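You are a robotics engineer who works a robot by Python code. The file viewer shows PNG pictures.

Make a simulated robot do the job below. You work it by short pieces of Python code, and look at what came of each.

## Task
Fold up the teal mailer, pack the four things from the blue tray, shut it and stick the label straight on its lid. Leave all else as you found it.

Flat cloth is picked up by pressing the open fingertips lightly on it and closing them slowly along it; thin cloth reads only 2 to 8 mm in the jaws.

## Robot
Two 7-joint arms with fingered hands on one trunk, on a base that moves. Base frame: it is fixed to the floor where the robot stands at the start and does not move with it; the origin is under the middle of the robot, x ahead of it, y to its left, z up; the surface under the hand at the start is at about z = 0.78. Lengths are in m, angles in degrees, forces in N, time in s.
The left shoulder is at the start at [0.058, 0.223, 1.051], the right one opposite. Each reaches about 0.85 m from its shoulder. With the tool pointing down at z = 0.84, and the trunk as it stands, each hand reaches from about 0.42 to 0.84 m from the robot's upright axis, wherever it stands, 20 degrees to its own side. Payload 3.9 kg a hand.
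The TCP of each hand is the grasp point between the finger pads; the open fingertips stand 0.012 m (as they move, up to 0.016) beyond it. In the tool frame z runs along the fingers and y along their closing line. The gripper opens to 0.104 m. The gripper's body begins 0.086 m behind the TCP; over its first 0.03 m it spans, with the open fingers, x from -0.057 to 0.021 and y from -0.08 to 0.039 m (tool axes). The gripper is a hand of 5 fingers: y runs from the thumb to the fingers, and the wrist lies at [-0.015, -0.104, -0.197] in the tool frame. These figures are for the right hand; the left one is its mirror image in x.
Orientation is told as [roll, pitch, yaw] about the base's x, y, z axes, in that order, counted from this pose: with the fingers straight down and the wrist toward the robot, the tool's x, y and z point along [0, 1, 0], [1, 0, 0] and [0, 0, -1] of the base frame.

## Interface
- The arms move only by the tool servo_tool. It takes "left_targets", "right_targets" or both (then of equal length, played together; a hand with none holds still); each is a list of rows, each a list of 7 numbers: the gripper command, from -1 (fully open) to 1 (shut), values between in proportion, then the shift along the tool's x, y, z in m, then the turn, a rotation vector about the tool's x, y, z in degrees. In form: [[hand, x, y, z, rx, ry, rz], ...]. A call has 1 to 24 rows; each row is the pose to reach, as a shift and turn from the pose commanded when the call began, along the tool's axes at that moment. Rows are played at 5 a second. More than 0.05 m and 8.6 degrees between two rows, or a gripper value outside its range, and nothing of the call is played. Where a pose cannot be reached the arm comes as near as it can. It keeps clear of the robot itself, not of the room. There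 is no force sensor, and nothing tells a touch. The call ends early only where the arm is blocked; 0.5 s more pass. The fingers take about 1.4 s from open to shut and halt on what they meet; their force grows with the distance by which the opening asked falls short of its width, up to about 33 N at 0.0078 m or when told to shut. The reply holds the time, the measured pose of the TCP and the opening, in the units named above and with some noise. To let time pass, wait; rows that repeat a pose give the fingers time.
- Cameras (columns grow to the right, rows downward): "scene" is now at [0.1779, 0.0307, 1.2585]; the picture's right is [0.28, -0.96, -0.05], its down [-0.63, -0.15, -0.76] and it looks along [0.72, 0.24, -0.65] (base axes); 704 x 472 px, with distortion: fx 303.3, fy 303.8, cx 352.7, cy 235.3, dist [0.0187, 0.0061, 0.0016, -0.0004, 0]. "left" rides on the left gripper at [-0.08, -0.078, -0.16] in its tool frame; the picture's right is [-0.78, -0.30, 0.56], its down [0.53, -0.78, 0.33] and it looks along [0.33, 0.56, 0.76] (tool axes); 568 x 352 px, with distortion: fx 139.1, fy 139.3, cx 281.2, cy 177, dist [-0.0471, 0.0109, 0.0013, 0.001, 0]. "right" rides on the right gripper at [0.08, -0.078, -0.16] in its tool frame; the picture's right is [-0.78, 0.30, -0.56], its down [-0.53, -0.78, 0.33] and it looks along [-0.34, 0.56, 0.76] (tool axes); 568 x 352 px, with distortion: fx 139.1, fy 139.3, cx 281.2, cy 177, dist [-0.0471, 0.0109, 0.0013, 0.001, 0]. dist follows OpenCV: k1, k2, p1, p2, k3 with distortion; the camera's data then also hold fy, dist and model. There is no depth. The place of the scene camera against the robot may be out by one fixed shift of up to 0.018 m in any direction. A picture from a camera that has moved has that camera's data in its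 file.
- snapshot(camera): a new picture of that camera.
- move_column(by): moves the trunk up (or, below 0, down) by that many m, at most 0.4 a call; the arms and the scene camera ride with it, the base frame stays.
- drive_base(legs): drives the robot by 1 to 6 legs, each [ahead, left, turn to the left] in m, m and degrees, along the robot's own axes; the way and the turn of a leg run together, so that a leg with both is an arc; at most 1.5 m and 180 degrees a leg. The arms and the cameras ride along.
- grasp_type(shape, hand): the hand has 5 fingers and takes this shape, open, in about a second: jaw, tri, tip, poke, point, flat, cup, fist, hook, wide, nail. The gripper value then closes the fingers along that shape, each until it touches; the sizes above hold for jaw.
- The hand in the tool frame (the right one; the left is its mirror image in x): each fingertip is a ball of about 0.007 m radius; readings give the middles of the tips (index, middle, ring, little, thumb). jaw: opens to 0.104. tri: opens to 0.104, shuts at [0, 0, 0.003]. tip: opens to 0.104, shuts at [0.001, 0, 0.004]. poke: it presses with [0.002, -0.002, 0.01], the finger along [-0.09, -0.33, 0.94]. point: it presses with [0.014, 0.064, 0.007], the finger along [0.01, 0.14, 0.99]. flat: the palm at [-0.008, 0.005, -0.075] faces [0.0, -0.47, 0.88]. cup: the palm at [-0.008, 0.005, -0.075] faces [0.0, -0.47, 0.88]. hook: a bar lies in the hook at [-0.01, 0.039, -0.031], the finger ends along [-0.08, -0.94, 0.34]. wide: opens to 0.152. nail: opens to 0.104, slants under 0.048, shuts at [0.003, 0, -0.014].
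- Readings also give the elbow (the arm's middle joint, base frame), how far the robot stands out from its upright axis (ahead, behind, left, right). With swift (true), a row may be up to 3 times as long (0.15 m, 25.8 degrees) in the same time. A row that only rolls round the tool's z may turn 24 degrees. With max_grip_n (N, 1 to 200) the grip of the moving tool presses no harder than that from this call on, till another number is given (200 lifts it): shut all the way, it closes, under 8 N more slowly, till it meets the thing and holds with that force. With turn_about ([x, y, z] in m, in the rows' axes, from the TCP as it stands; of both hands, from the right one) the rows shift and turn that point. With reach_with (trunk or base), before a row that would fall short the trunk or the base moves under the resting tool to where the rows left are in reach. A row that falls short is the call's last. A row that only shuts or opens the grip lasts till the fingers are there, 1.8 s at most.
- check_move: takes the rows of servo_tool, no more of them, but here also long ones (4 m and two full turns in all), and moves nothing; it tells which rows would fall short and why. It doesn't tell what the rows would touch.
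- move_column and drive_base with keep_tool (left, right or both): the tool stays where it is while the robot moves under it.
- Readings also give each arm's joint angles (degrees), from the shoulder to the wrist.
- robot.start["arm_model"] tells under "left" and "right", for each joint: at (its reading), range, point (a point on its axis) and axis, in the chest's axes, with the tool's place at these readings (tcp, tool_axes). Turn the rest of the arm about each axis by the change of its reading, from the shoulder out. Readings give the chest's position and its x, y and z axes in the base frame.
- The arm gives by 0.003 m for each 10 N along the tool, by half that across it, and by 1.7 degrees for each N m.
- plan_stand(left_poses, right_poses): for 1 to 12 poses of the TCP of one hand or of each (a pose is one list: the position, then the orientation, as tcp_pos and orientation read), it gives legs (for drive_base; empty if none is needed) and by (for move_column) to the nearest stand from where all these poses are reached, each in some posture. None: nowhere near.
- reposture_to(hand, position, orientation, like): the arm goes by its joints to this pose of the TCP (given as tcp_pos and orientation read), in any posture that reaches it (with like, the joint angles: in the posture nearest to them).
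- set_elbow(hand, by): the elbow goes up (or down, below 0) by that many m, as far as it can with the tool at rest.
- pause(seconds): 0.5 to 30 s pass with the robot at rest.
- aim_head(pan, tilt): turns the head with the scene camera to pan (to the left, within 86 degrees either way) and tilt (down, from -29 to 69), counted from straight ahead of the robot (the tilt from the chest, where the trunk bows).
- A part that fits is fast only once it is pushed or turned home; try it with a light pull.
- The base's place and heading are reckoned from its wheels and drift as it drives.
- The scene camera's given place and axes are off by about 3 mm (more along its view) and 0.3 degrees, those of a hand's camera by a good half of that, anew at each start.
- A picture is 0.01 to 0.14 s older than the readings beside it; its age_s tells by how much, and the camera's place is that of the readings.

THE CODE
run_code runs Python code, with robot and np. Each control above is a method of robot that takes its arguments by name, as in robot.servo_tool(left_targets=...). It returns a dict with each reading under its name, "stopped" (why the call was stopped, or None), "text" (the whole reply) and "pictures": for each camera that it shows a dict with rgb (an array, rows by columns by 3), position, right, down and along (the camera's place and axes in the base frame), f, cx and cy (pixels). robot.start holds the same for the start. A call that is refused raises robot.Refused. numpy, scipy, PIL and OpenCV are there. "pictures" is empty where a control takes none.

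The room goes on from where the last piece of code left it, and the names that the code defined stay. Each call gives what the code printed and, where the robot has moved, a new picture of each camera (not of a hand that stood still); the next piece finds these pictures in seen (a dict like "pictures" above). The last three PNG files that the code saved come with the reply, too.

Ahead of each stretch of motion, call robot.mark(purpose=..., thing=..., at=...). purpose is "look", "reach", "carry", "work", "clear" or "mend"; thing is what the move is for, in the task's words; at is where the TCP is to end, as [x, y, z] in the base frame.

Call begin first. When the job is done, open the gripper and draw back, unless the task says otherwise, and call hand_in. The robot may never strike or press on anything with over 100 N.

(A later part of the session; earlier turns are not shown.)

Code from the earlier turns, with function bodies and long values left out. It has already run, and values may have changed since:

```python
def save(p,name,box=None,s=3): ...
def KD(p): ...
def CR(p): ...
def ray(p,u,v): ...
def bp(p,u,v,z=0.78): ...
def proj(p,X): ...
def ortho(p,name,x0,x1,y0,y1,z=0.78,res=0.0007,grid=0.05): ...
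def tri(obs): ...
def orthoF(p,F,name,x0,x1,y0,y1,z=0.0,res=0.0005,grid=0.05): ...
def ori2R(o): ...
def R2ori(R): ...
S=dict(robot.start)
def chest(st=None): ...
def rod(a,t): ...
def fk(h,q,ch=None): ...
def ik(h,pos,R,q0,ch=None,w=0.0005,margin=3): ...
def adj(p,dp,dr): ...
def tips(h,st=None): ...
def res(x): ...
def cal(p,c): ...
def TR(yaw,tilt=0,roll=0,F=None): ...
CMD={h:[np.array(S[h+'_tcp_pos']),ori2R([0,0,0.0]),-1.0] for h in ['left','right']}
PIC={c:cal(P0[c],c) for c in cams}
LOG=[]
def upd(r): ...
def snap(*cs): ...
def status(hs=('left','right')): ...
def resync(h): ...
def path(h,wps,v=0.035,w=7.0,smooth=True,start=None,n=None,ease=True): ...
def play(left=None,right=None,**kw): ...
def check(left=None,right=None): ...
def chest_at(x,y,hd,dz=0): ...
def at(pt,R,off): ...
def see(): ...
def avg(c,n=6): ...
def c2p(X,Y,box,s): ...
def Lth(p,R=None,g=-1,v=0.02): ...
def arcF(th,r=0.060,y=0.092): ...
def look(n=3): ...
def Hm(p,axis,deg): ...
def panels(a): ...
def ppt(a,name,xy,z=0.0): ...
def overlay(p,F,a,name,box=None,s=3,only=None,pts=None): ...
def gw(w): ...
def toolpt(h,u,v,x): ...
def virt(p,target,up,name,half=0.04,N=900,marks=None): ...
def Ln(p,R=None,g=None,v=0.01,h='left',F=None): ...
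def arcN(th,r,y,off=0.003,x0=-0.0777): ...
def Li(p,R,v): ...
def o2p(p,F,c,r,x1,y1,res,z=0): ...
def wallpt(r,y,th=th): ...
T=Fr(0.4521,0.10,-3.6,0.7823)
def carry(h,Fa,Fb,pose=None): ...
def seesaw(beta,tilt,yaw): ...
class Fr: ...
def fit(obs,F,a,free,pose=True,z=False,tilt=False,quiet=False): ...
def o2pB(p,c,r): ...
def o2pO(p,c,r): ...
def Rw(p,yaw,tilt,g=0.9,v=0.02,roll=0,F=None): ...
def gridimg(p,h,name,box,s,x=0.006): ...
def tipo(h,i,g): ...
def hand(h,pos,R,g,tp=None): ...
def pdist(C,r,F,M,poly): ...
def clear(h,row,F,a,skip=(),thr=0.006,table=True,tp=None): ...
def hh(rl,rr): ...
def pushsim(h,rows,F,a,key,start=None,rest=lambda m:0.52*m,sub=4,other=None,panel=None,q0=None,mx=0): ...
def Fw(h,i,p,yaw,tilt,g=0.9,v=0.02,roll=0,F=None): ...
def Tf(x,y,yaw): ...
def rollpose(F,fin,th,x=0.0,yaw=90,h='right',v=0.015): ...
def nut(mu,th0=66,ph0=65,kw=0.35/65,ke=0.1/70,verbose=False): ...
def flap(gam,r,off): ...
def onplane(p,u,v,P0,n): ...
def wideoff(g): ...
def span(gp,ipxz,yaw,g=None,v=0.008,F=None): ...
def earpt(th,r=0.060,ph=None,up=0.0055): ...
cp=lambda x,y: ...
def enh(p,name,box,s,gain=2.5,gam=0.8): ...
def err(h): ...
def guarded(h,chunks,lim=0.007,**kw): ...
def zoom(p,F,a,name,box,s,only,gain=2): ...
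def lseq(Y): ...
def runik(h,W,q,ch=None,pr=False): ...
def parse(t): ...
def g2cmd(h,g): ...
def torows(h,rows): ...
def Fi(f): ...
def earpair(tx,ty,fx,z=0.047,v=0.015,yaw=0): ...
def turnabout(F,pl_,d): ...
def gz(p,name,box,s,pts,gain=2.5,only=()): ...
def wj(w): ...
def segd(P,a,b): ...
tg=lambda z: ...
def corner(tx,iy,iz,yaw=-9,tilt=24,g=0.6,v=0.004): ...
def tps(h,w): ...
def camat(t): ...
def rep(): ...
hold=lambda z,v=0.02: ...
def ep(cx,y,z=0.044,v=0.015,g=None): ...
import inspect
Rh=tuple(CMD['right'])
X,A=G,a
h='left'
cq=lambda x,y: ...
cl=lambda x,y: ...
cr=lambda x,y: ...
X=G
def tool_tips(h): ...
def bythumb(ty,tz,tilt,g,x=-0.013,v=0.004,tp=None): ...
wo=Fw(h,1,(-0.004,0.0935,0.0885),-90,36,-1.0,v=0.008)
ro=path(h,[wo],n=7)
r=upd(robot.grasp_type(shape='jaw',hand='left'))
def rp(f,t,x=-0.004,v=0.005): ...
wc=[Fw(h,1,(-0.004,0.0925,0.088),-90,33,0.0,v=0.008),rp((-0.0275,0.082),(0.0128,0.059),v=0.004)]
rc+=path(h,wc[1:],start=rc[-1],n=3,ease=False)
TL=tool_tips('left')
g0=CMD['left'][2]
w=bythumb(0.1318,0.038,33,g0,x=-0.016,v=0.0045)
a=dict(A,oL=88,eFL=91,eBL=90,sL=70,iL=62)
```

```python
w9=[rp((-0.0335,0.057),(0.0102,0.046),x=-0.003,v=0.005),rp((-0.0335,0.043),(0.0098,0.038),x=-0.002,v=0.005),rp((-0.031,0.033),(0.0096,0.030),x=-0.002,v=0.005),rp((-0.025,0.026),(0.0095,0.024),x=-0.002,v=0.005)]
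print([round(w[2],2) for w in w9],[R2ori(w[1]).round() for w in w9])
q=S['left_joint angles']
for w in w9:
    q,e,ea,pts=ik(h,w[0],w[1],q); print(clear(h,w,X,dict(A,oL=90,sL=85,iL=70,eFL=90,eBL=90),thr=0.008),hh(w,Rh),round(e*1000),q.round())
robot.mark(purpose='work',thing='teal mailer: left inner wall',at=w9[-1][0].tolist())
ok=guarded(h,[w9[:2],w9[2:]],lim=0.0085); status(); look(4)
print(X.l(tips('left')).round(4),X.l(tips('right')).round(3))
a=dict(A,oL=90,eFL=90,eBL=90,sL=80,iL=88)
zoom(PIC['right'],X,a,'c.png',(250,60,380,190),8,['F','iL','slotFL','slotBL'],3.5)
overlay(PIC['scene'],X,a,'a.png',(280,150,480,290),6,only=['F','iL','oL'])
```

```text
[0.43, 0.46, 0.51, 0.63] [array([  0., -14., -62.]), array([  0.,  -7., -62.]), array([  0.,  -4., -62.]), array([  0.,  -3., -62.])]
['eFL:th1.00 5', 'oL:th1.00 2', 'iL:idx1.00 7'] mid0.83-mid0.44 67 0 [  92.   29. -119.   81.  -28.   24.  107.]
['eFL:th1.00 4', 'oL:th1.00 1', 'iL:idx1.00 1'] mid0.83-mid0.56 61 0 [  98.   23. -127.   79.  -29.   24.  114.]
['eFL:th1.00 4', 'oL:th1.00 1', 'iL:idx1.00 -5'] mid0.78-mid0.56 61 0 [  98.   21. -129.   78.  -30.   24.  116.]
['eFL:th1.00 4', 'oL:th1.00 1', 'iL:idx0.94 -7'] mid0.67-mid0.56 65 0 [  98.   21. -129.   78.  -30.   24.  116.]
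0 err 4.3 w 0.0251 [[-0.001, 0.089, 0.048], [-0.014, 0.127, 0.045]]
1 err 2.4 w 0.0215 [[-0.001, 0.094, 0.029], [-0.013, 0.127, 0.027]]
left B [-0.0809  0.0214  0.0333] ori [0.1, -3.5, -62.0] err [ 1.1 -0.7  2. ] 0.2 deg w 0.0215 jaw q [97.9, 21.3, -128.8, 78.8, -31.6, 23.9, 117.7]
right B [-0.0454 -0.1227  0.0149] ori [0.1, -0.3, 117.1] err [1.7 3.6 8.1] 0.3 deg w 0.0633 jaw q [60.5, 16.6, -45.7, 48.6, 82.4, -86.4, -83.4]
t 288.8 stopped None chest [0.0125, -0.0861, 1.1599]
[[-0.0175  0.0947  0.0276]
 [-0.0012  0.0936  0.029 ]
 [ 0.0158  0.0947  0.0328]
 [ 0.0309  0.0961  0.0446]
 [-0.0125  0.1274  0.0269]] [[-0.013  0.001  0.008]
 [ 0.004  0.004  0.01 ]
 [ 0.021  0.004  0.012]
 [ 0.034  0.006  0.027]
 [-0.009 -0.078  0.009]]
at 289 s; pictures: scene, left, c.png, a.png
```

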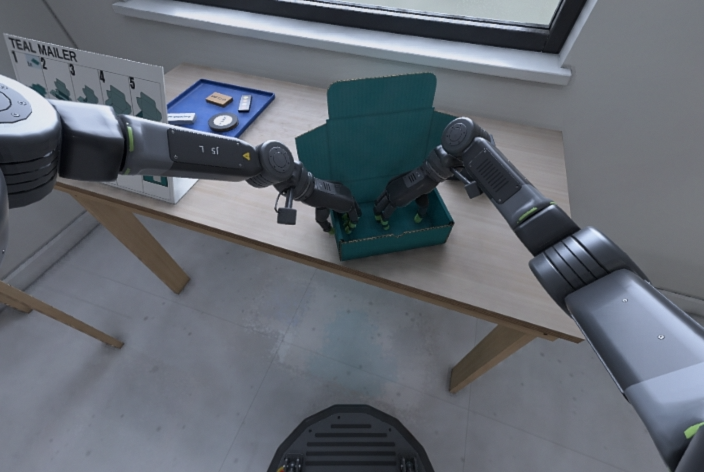

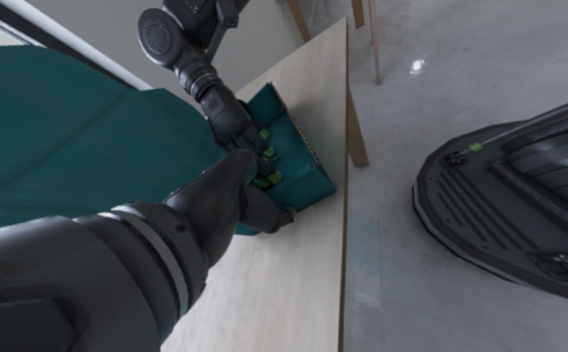

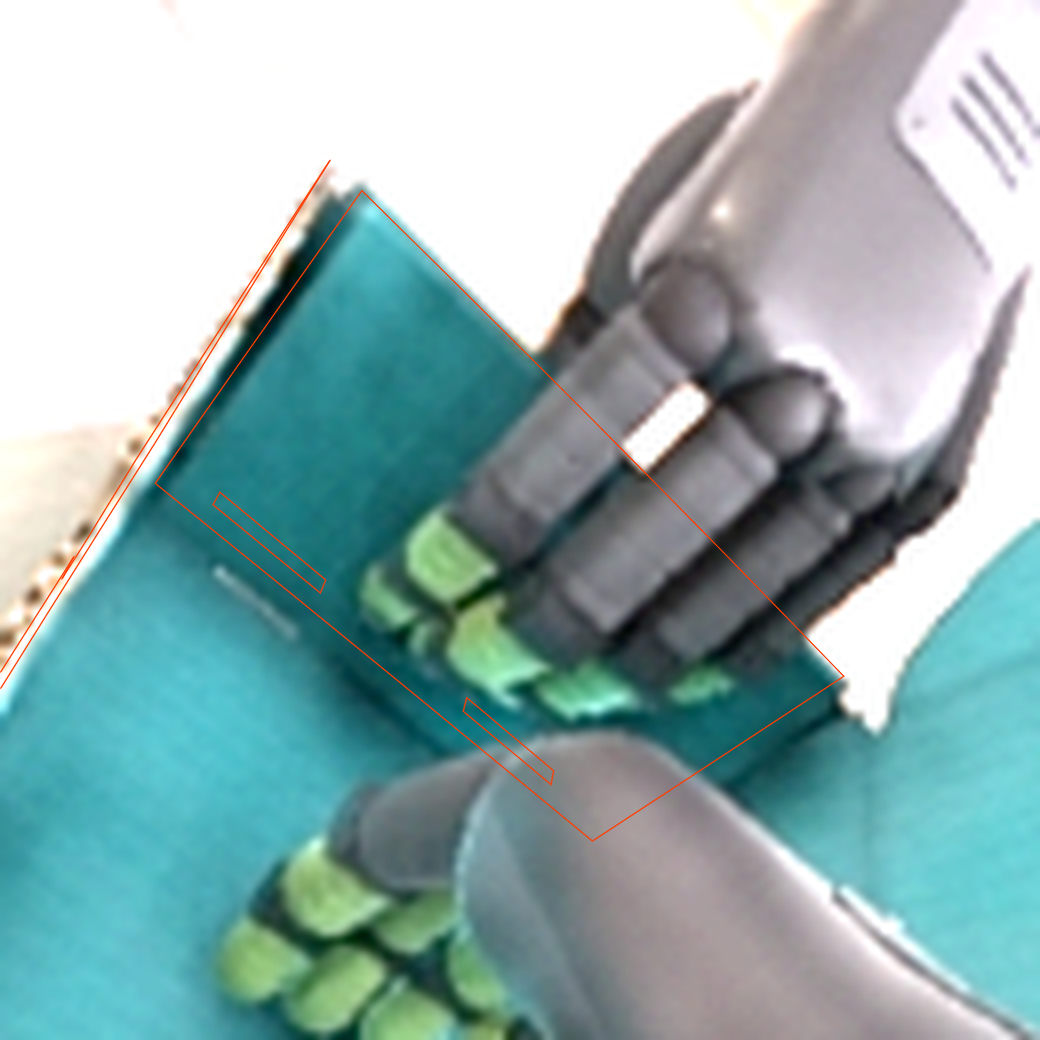

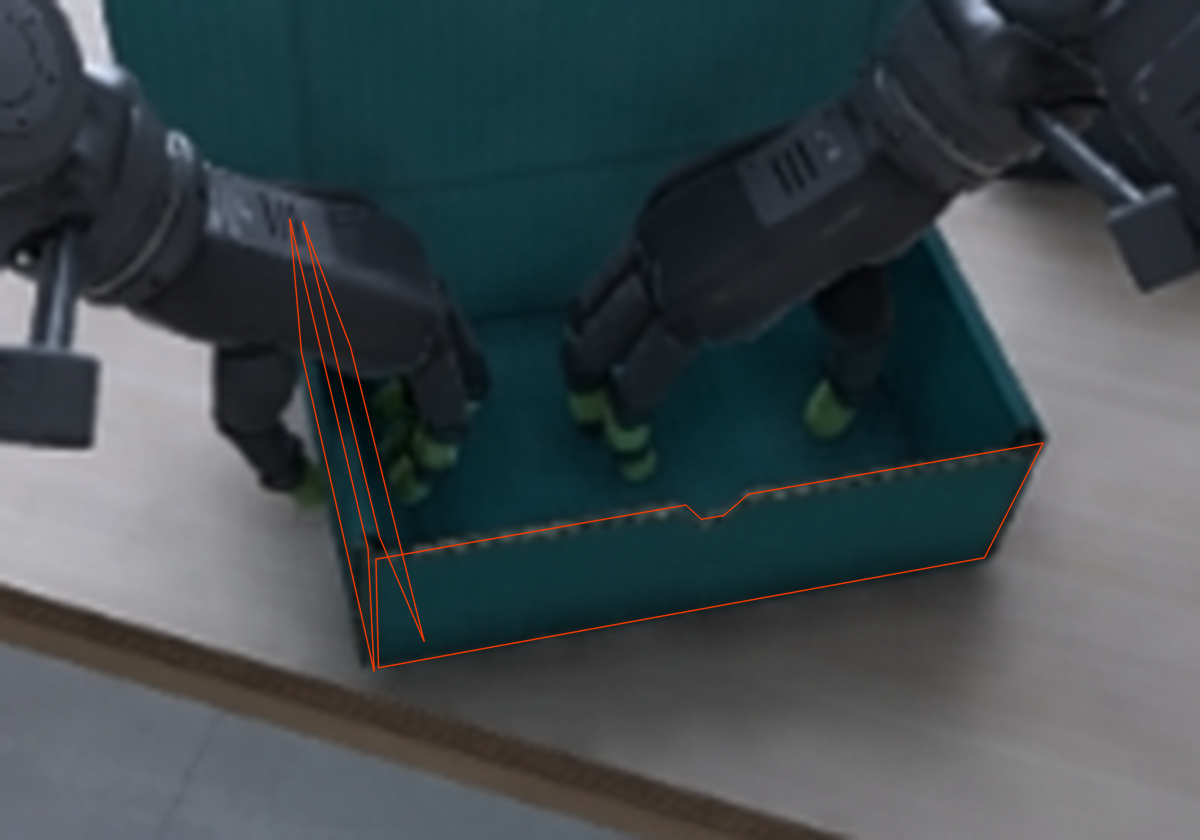

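```python
P0=dict(PIC)
Lp=(X.w((-0.0125,0.1158,0.028)),TR(-91,1,0,X),1.0,0.004)
rl=path('left',[(Lp[0],Lp[1],0.82,0.004),Lp],n=5,ease=False)
robot.mark(purpose='work',thing='teal mailer: left inner wall against the ears',at=Lp[0].tolist())
play(left=rl,max_grip_n=200); status(); look(4); _=avg('right',12)
print(X.l(tips('left')).round(4),X.l(tips('right')).round(3))
a=dict(A,oL=90,eFL=90,eBL=90,sL=90,iL=90)
zoom(PIC['right'],X,a,'c.png',(255,70,345,165),11,['slotFL'],3.5)
zoom(PIC['left'],X,a,'b.png',(240,100,360,240),7,['F','oL','sL'],2.5)
overlay(PIC['scene'],X,a,'a.png',(280,150,480,290),6,only=['F','iL','oL'])
```

```text
left B [-0.0806  0.0274  0.0309] ori [-0.3, -1.3, -62.9] err [0.9 2.2 0.6] 0.5 deg w 0.0111 jaw q [98.7, 20.1, -130.0, 77.4, -31.9, 26.0, 118.2]
right B [-0.0453 -0.1224  0.0149] ori [0.1, -0.3, 117.2] err [1.7 4.  8.1] 0.3 deg w 0.0636 jaw q [60.4, 16.6, -45.7, 48.7, 82.4, -86.5, -83.4]
t 290.4 stopped None chest [0.0129, -0.0847, 1.1599]
[[-0.023   0.1078  0.0261]
 [-0.0009  0.1062  0.0268]
 [ 0.0157  0.1043  0.0297]
 [ 0.0332  0.1038  0.0411]
 [-0.0129  0.125   0.0274]] [[-0.013  0.002  0.008]
 [ 0.004  0.004  0.01 ]
 [ 0.021  0.004  0.012]
 [ 0.035  0.006  0.027]
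 [-0.009 -0.079  0.008]]
at 290 s; pictures: scene, left, c.png, b.png, a.png
```

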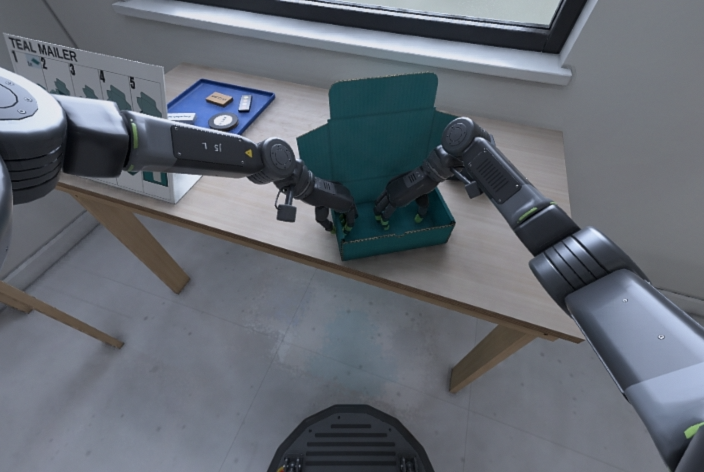

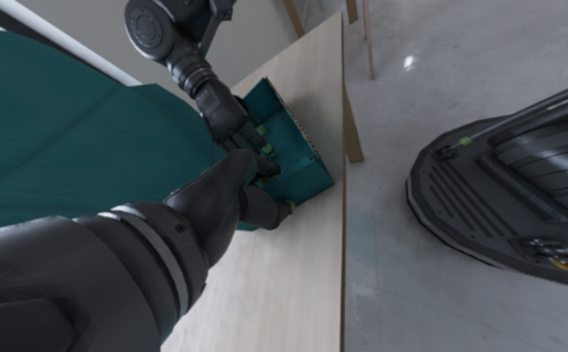

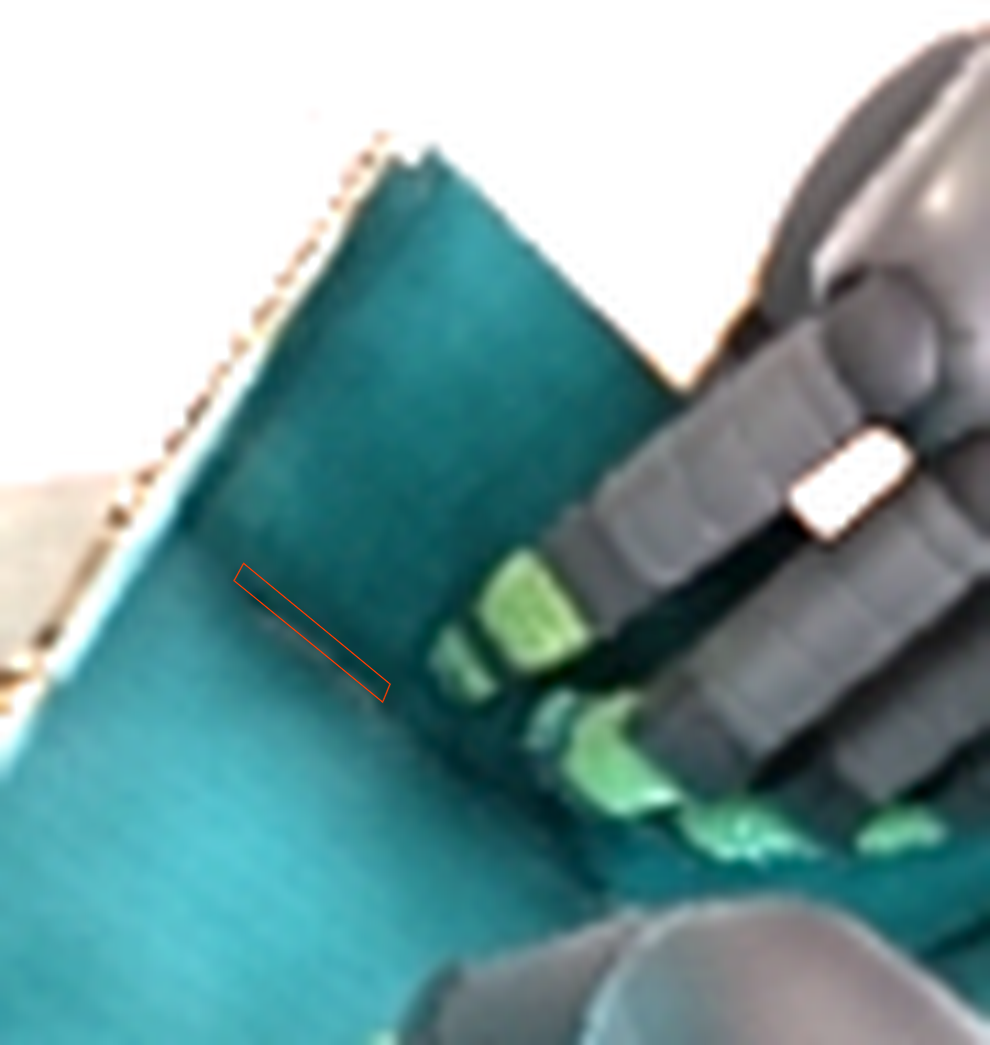

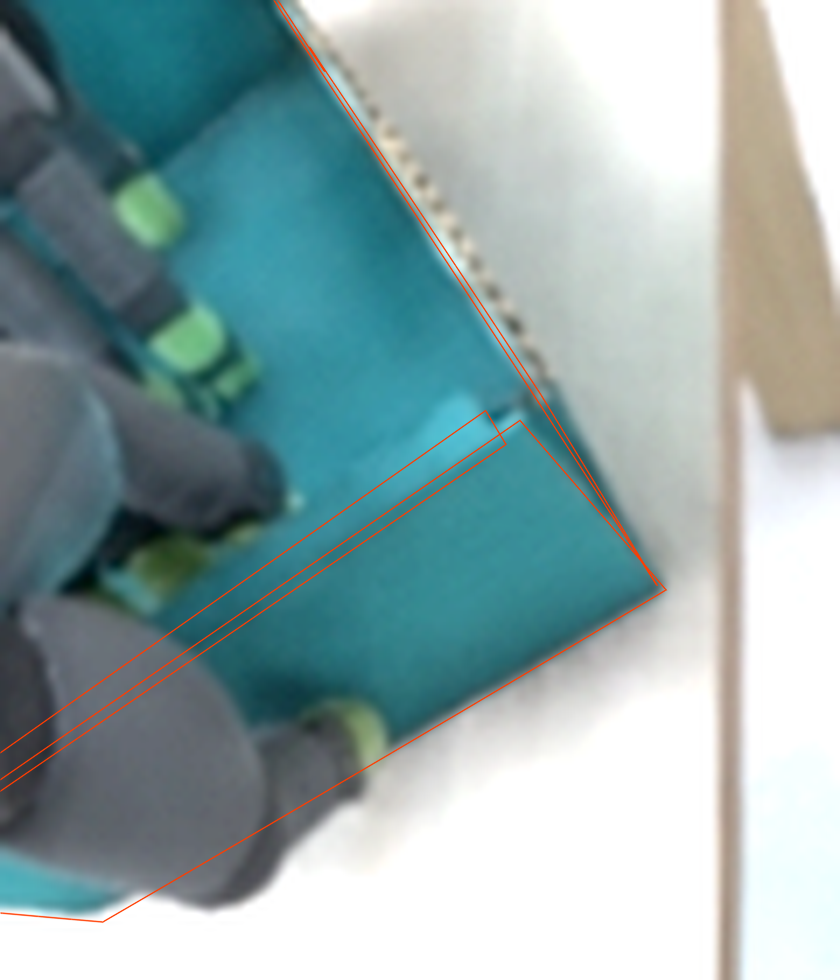

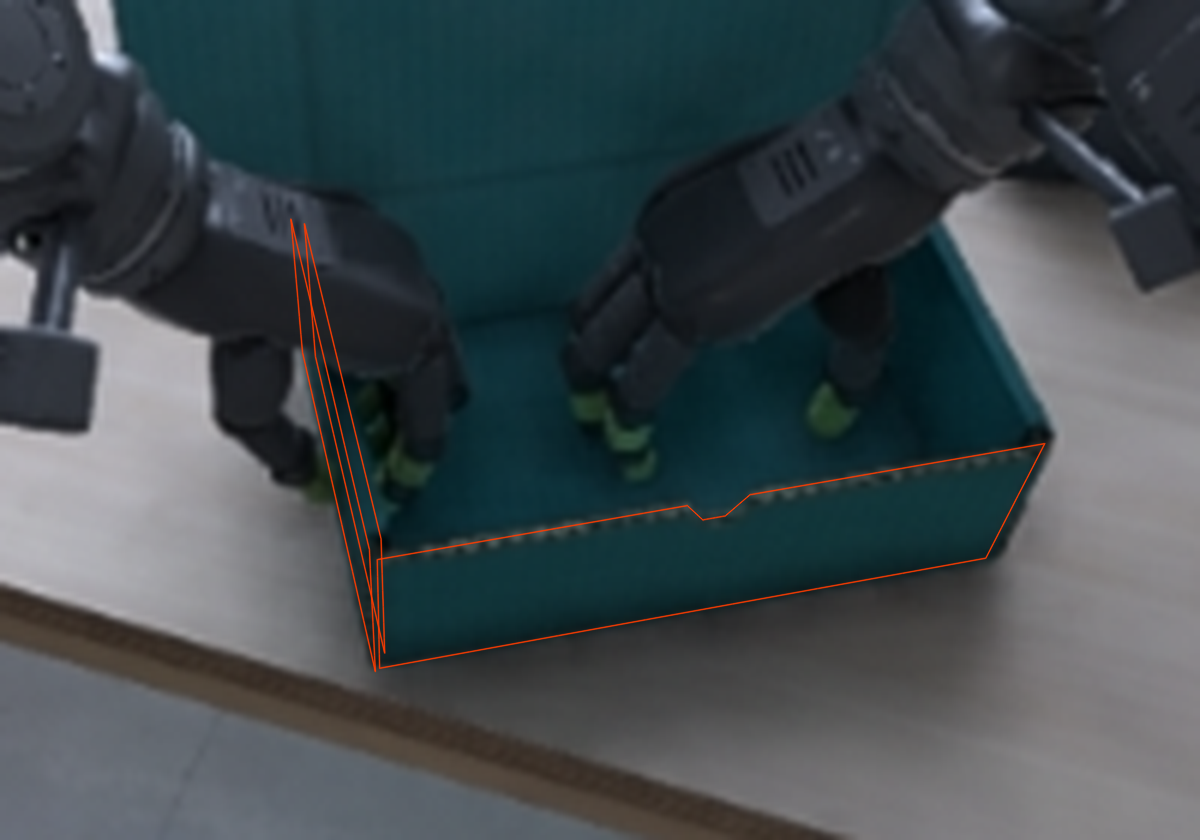

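```python
for t in LOG:
    d=parse(t)
    if 225<d['time']<256:
        ft=np.array(d['right_fingertips']); print(d['time'],d['right_width'],(ft[:3,1]-ft[4,1]).round(4) if ft.shape==(5,3) else ft)
print(S['left_fingertips'],S['left_width'])
print(LOG[-1][-900:])
_=avg('right',24); _=avg('left',24)
enh(PIC['right'],'c.png',(265,110,325,160),16,5.5,0.9)
enh(P0['right'],'a.png',(265,110,325,160),16,5.5,0.9)
print(proj(PIC['left'],X.w(np.array([[-0.042,-0.113,0],[0.042,-0.113,0]]))))
enh(PIC['left'],'b.png',(235,95,300,150),14,4,0.9)
```

```text
225.7 0.0097 [0.0173 0.0164 0.0169]
229.2 0.0085 [0.0178 0.0177 0.0178]
230.9 0.0092 [0.0187 0.0172 0.0171]
232.5 0.0072 [0.019  0.0193 0.0194]
235.5 0.0071 [0.019  0.0183 0.0194]
237.4 0.0295 [0.0354 0.0354 0.0342]
240.9 0.0228 [0.0408 0.0389 0.0368]
242.8 0.0112 [0.0185 0.0169 0.017 ]
243.8 0.01 [0.0199 0.0189 0.0187]
247.6 0.0099 [0.0196 0.0189 0.0176]
248.7 0.0099 [0.0196 0.0189 0.0176]
249.6 0.0099 [0.0196 0.0189 0.0176]
250.6 0.0097 [0.0201 0.0194 0.0193]
252.2 0.0115 [0.0183 0.0179 0.0175]
253.3 0.0115 [0.0198 0.0194 0.0192]
255.9 0.0349 [0.0493 0.0496 0.0512]
[[-0.0122, 0.0096, 0.0028], [0.01, 0.0109, 0.002], [0.0266, 0.0126, -0.001], [0.044, 0.0132, -0.0124], [-0.0023, -0.0077, 0.001]] 0.0111
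.0126, -0.001], [0.044, 0.0132, -0.0124], [-0.0023, -0.0077, 0.001]]
left_joint angles: [98.7, 20.1, -130.0, 77.4, -31.9, 26.0, 118.2]
left_elbow: [0.2645, 0.3163, 1.1769]
right_tcp_pos: [0.5925, -0.0469, 0.7949]
right_orientation: [0.1, -0.3, 117.2]
right_width: 0.0636
right_shape: jaw
right_fingertips: [[0.006, 0.0381, 0.0047], [-0.0111, 0.0408, 0.0028], [-0.0281, 0.0412, 0.0007], [-0.0415, 0.0435, -0.0138], [0.0005, -0.0422, 0.004]]
right_joint angles: [60.4, 16.6, -45.7, 48.7, 82.4, -86.5, -83.4]
right_elbow: [0.3963, -0.2945, 0.9997]
left joints allow a turn about the tool's z of: [70.0, -20.0]
trunk travel left (down, up): [-0.274, 0.117]
robot x, y, heading: [0.024, -0.0803, 15.5]
stands out: [0.642, 0.381, 0.402, 0.38]
chest position: [0.0129, -0.0847, 1.1599]
chest axes: [[0.9624, 0.2667, -0.0516], [-0.2671, 0.9637, -0.0003], [0.0497, 0.0141, 0.9987]]
head pan, tilt: [0.0, 50.0]
[[271.727601   116.78138904]
 [247.8241597  138.50503486]]
at 290 s; pictures: c.png, a.png, b.png
```

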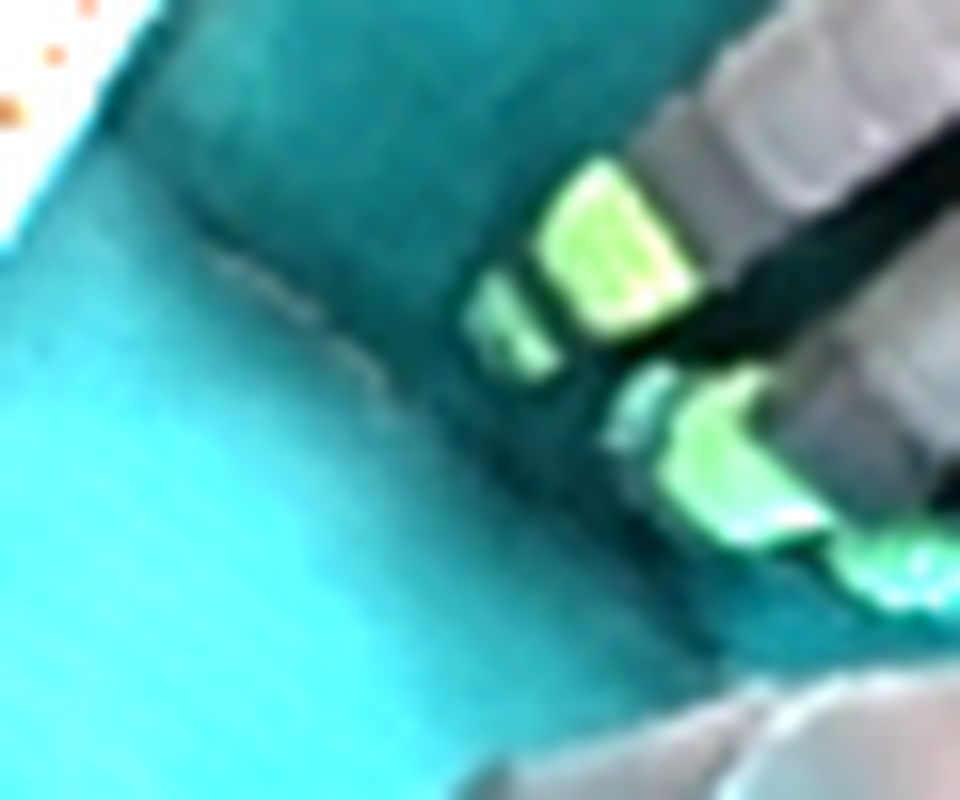

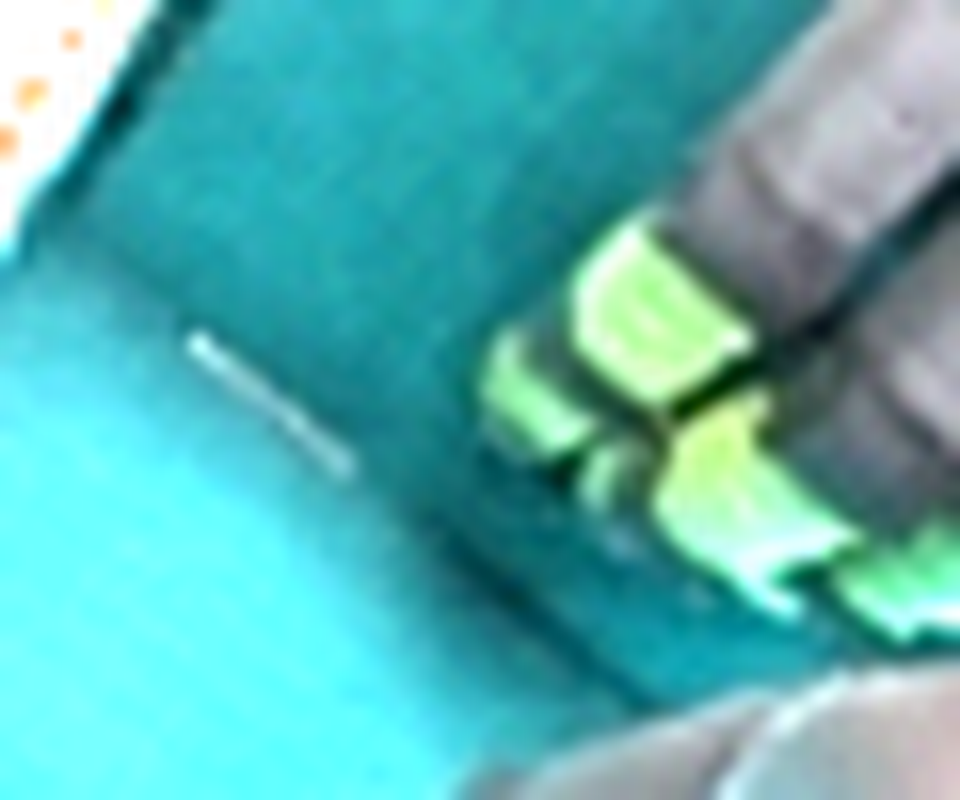

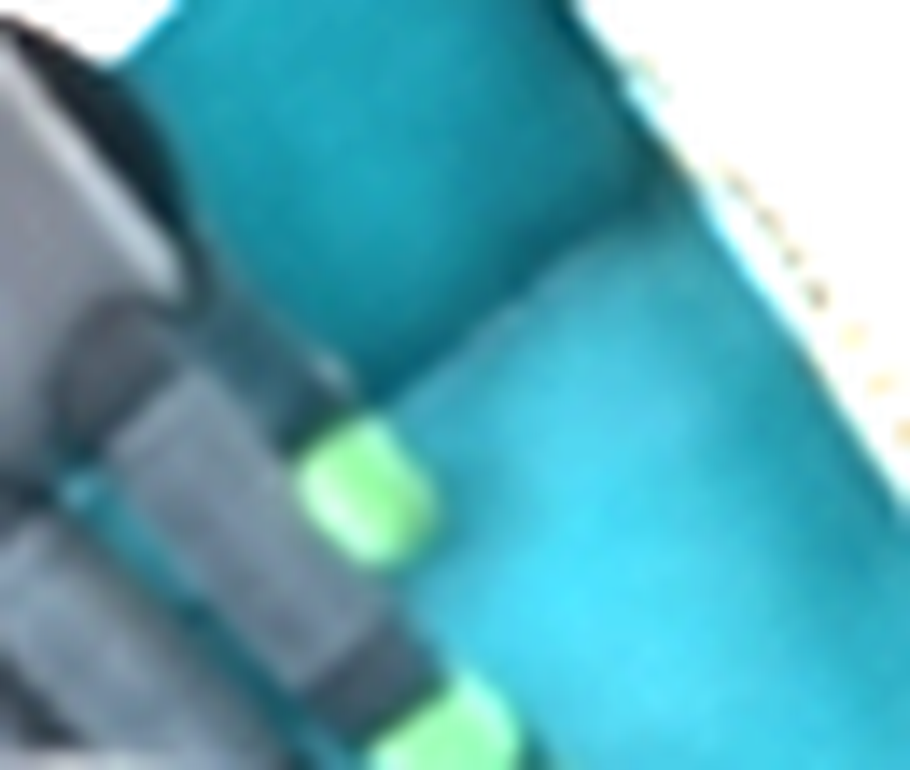

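```python
P1=dict(PIC)
l0=CMD['left']; p2=l0[0]+X.R@np.array([0,-0.0025,0.0005])
robot.mark(purpose='work',thing='teal mailer: check the left tabs',at=p2.tolist())
play(left=[(l0[0],l0[1],0.8),(p2,l0[1],0.62)]); status(); look(4); _=avg('right',24)
print(X.l(tips('left')).round(4))
enh(PIC['right'],'c.png',(265,110,325,160),16,5.5,0.9)
zoom(PIC['right'],X,a,'b.png',(255,70,365,175),9,['slotFL'],3.5)
overlay(PIC['scene'],X,a,'a.png',(280,150,480,290),6,only=['F','iL','oL'])
```

```text
left B [-0.0831  0.0239  0.0304] ori [-0.4, -1.2, -63.2] err [-1.7  0.3 -0.4] 0.5 deg w 0.0215 jaw q [98.6, 19.7, -130.0, 77.4, -31.8, 26.0, 118.3]
right B [-0.0453 -0.1226  0.0149] ori [0.0, -0.3, 117.1] err [1.7 3.8 8.1] 0.3 deg w 0.0635 jaw q [60.4, 16.7, -45.7, 48.8, 82.4, -86.4, -83.3]
t 292.1 stopped None chest [0.0128, -0.0851, 1.1599]
[[-0.0257  0.1014  0.025 ]
 [-0.0042  0.101   0.0257]
 [ 0.0132  0.0988  0.0297]
 [ 0.0289  0.0957  0.0404]
 [-0.0159  0.1288  0.0272]]
at 292 s; pictures: scene, left, c.png, b.png, a.png
```

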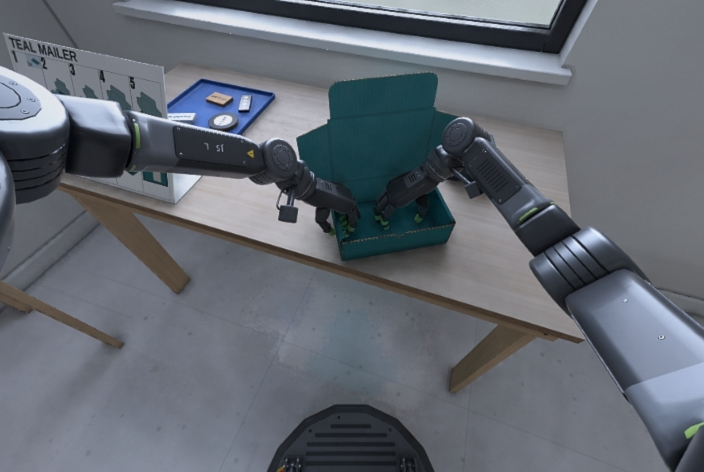

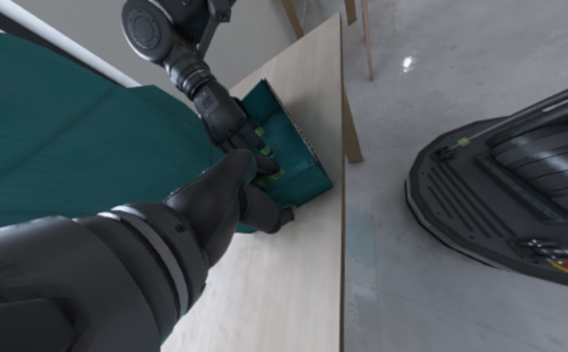

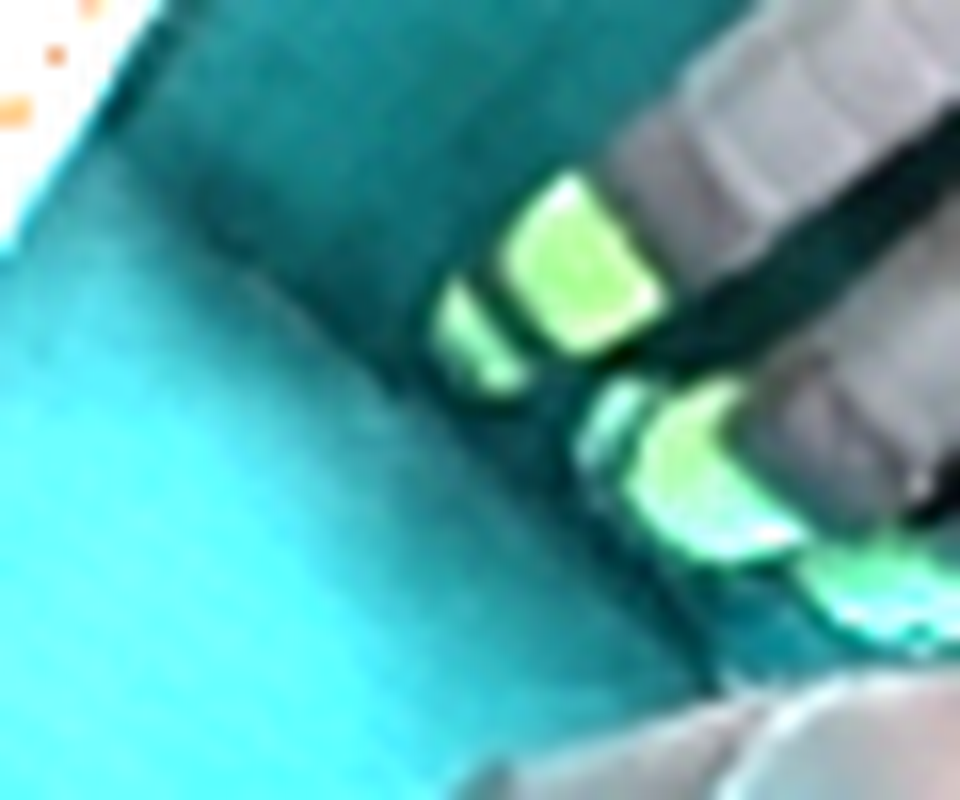

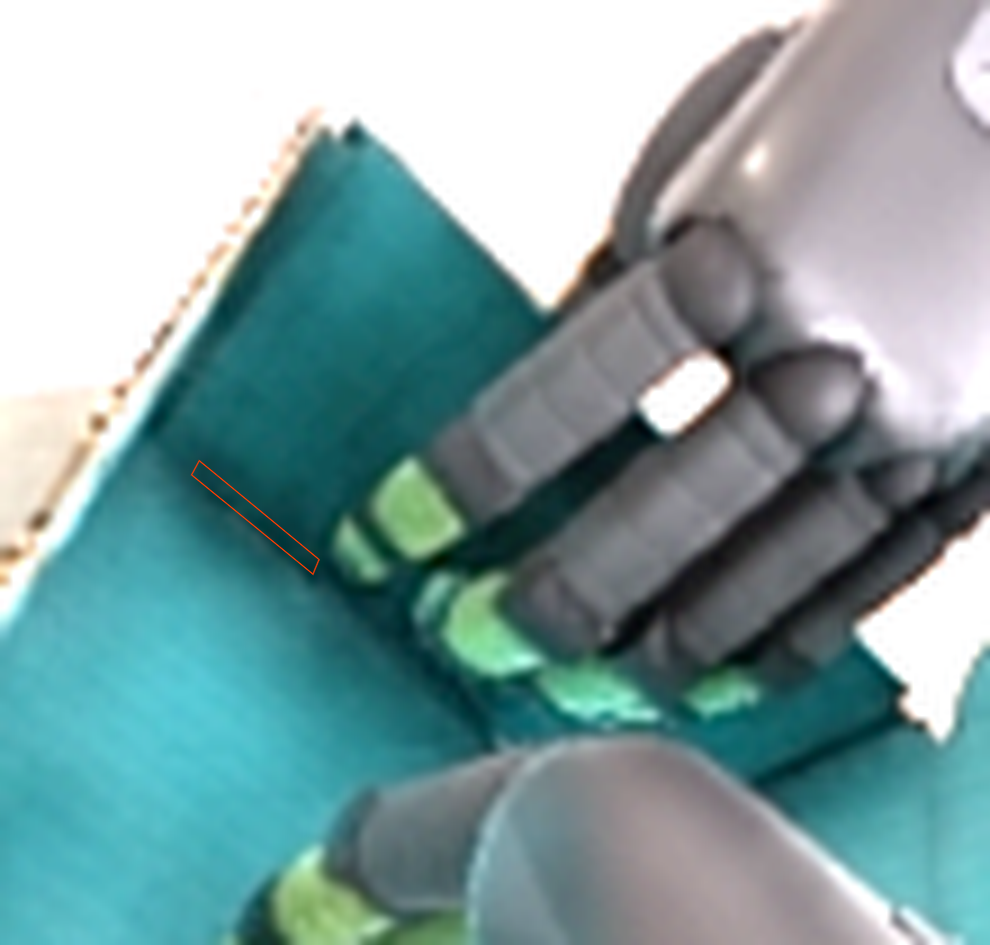

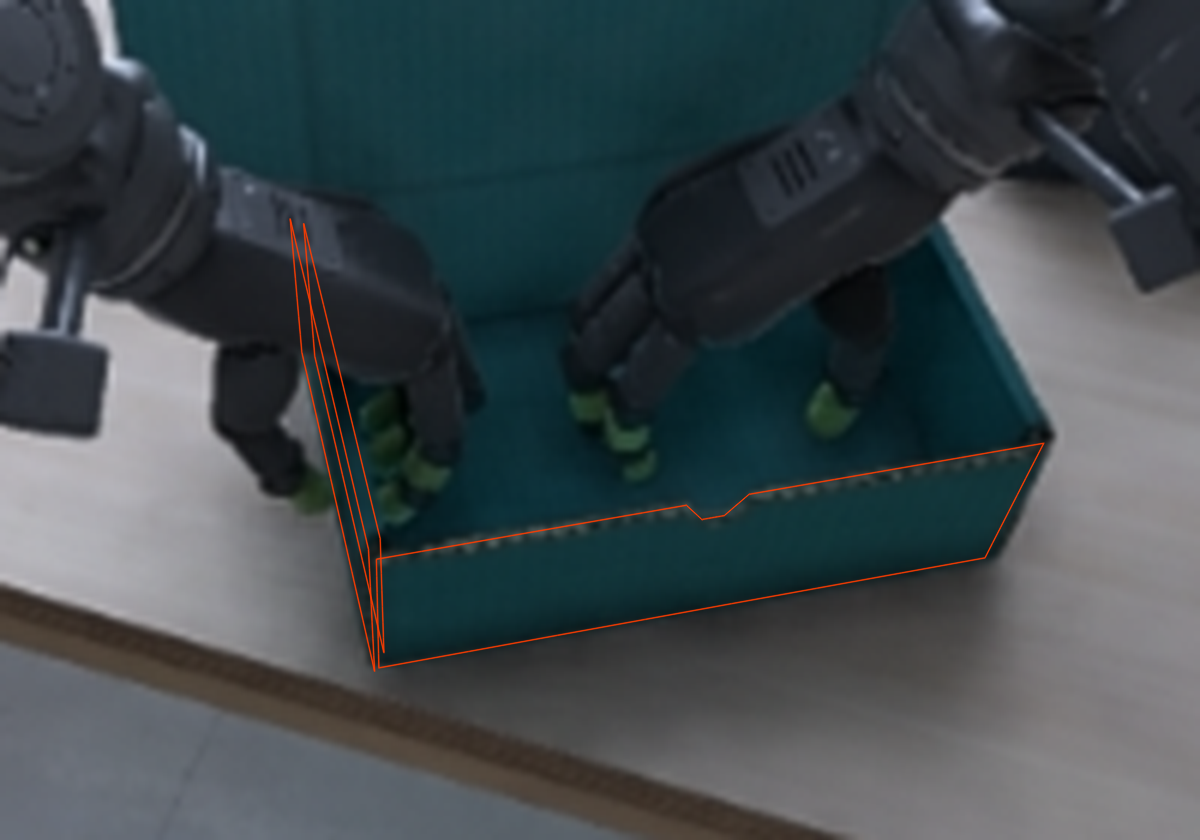

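```python
_=avg('scene',30); PS1=dict(PIC['scene'])
save(PS1,'a.png',(155,70,285,150),10)
print(PS1['position'],T.l(PS1['position']))
```

```text
[ 0.12568645 -0.05928659  1.34346722] [-0.31576776 -0.17946795  0.56116722]
at 292 s; pictures: a.png
```

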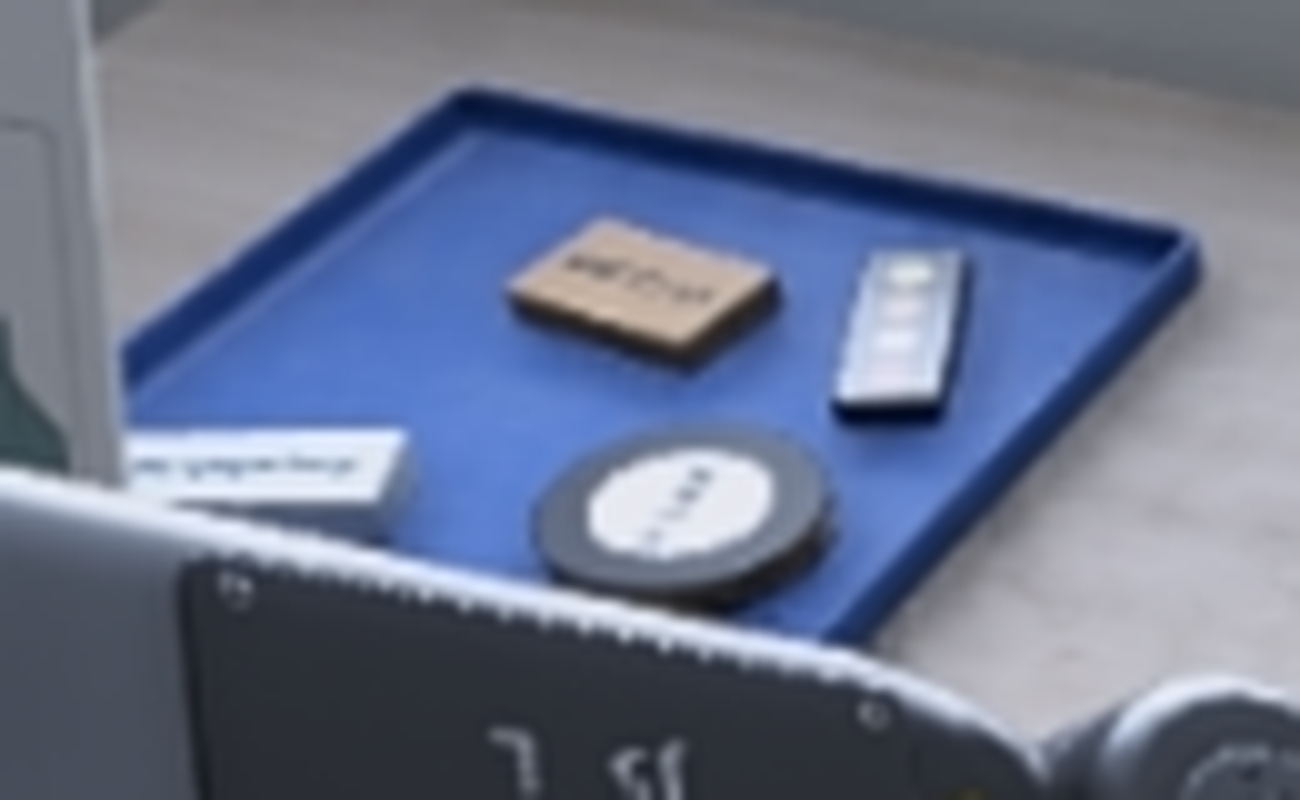

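```python
cp=lambda x,y:c2p(x,y,(155,70),10)
zt=0.7793
def B3(xy,z): return T.l(bp(PS1,*cp(*xy),zt+z))[:2].round(3)
print('tray',[B3(q,0.018) for q in [(465,88),(1198,235),(835,640),(125,350)]])
print('tan',[B3(q,0.018) for q in [(508,288),(605,218),(775,268),(687,348)]], 'bottom',[B3(q,0.003) for q in [(690,372)]])
print('pal',[B3(q,0.014) for q in [(875,250),(965,250),(942,400),(835,400)]],'bottom',B3((940,421),0.003))
print('tin',[B3(q,0.02) for q in [(535,520),(828,495),(700,428),(660,597)]],'label',[B3(q,0.02) for q in [(588,508),(775,492),(690,448),(670,557)]])
print('white',[B3(q,0.028) for q in [(408,430),(377,502),(130,432),(170,502)]],'bottom',B3((380,545),0.003))
print(T.l(np.array([[0.024,-0.08,0],[0.515,0.515,0.78],[0.58,0.51,1.06],[0.71,0.5,0.78]])).round(3))
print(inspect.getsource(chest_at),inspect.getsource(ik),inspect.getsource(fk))
```

```text
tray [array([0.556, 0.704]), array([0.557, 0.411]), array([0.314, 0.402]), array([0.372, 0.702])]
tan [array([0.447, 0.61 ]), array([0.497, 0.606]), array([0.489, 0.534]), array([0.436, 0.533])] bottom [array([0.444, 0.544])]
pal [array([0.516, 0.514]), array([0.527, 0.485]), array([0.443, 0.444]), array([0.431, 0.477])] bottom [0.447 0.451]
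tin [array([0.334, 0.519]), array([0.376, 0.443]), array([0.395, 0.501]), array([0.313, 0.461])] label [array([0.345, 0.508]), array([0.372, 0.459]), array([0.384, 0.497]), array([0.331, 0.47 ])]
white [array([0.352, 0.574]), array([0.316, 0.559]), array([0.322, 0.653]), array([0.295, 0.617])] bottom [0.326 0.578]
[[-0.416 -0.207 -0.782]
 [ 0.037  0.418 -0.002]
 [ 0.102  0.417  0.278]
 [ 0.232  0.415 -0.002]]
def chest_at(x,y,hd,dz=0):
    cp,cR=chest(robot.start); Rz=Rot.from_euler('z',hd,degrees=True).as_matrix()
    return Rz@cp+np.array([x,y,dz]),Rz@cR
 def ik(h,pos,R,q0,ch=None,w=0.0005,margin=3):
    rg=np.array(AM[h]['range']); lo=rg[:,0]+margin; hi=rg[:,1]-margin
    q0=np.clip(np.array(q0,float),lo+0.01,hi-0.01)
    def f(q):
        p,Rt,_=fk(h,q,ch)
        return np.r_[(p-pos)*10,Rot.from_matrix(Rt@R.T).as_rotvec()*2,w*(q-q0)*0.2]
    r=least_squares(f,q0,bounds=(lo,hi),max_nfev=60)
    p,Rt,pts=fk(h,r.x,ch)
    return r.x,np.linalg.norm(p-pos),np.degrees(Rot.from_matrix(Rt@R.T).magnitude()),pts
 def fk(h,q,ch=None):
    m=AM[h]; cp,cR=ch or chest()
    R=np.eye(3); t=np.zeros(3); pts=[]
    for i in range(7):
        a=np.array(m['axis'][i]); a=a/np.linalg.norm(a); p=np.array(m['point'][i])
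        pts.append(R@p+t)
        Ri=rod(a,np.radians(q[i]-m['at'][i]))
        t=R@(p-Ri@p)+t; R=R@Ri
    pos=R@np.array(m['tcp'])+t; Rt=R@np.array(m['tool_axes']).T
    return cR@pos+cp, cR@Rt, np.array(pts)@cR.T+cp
at 292 s; pictures: none, as the robot has not moved
```

```python
p0=cal(robot.start['pictures']['scene'],'scene')
save(p0,'a.png',None,2)
save(PS1,'b.png',(0,200,704,472),2)
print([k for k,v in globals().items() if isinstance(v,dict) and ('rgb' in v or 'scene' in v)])
```

```text
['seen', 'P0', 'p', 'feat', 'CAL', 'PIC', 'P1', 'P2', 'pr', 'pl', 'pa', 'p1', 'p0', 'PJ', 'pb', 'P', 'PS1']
at 292 s; pictures: a.png, b.png
```

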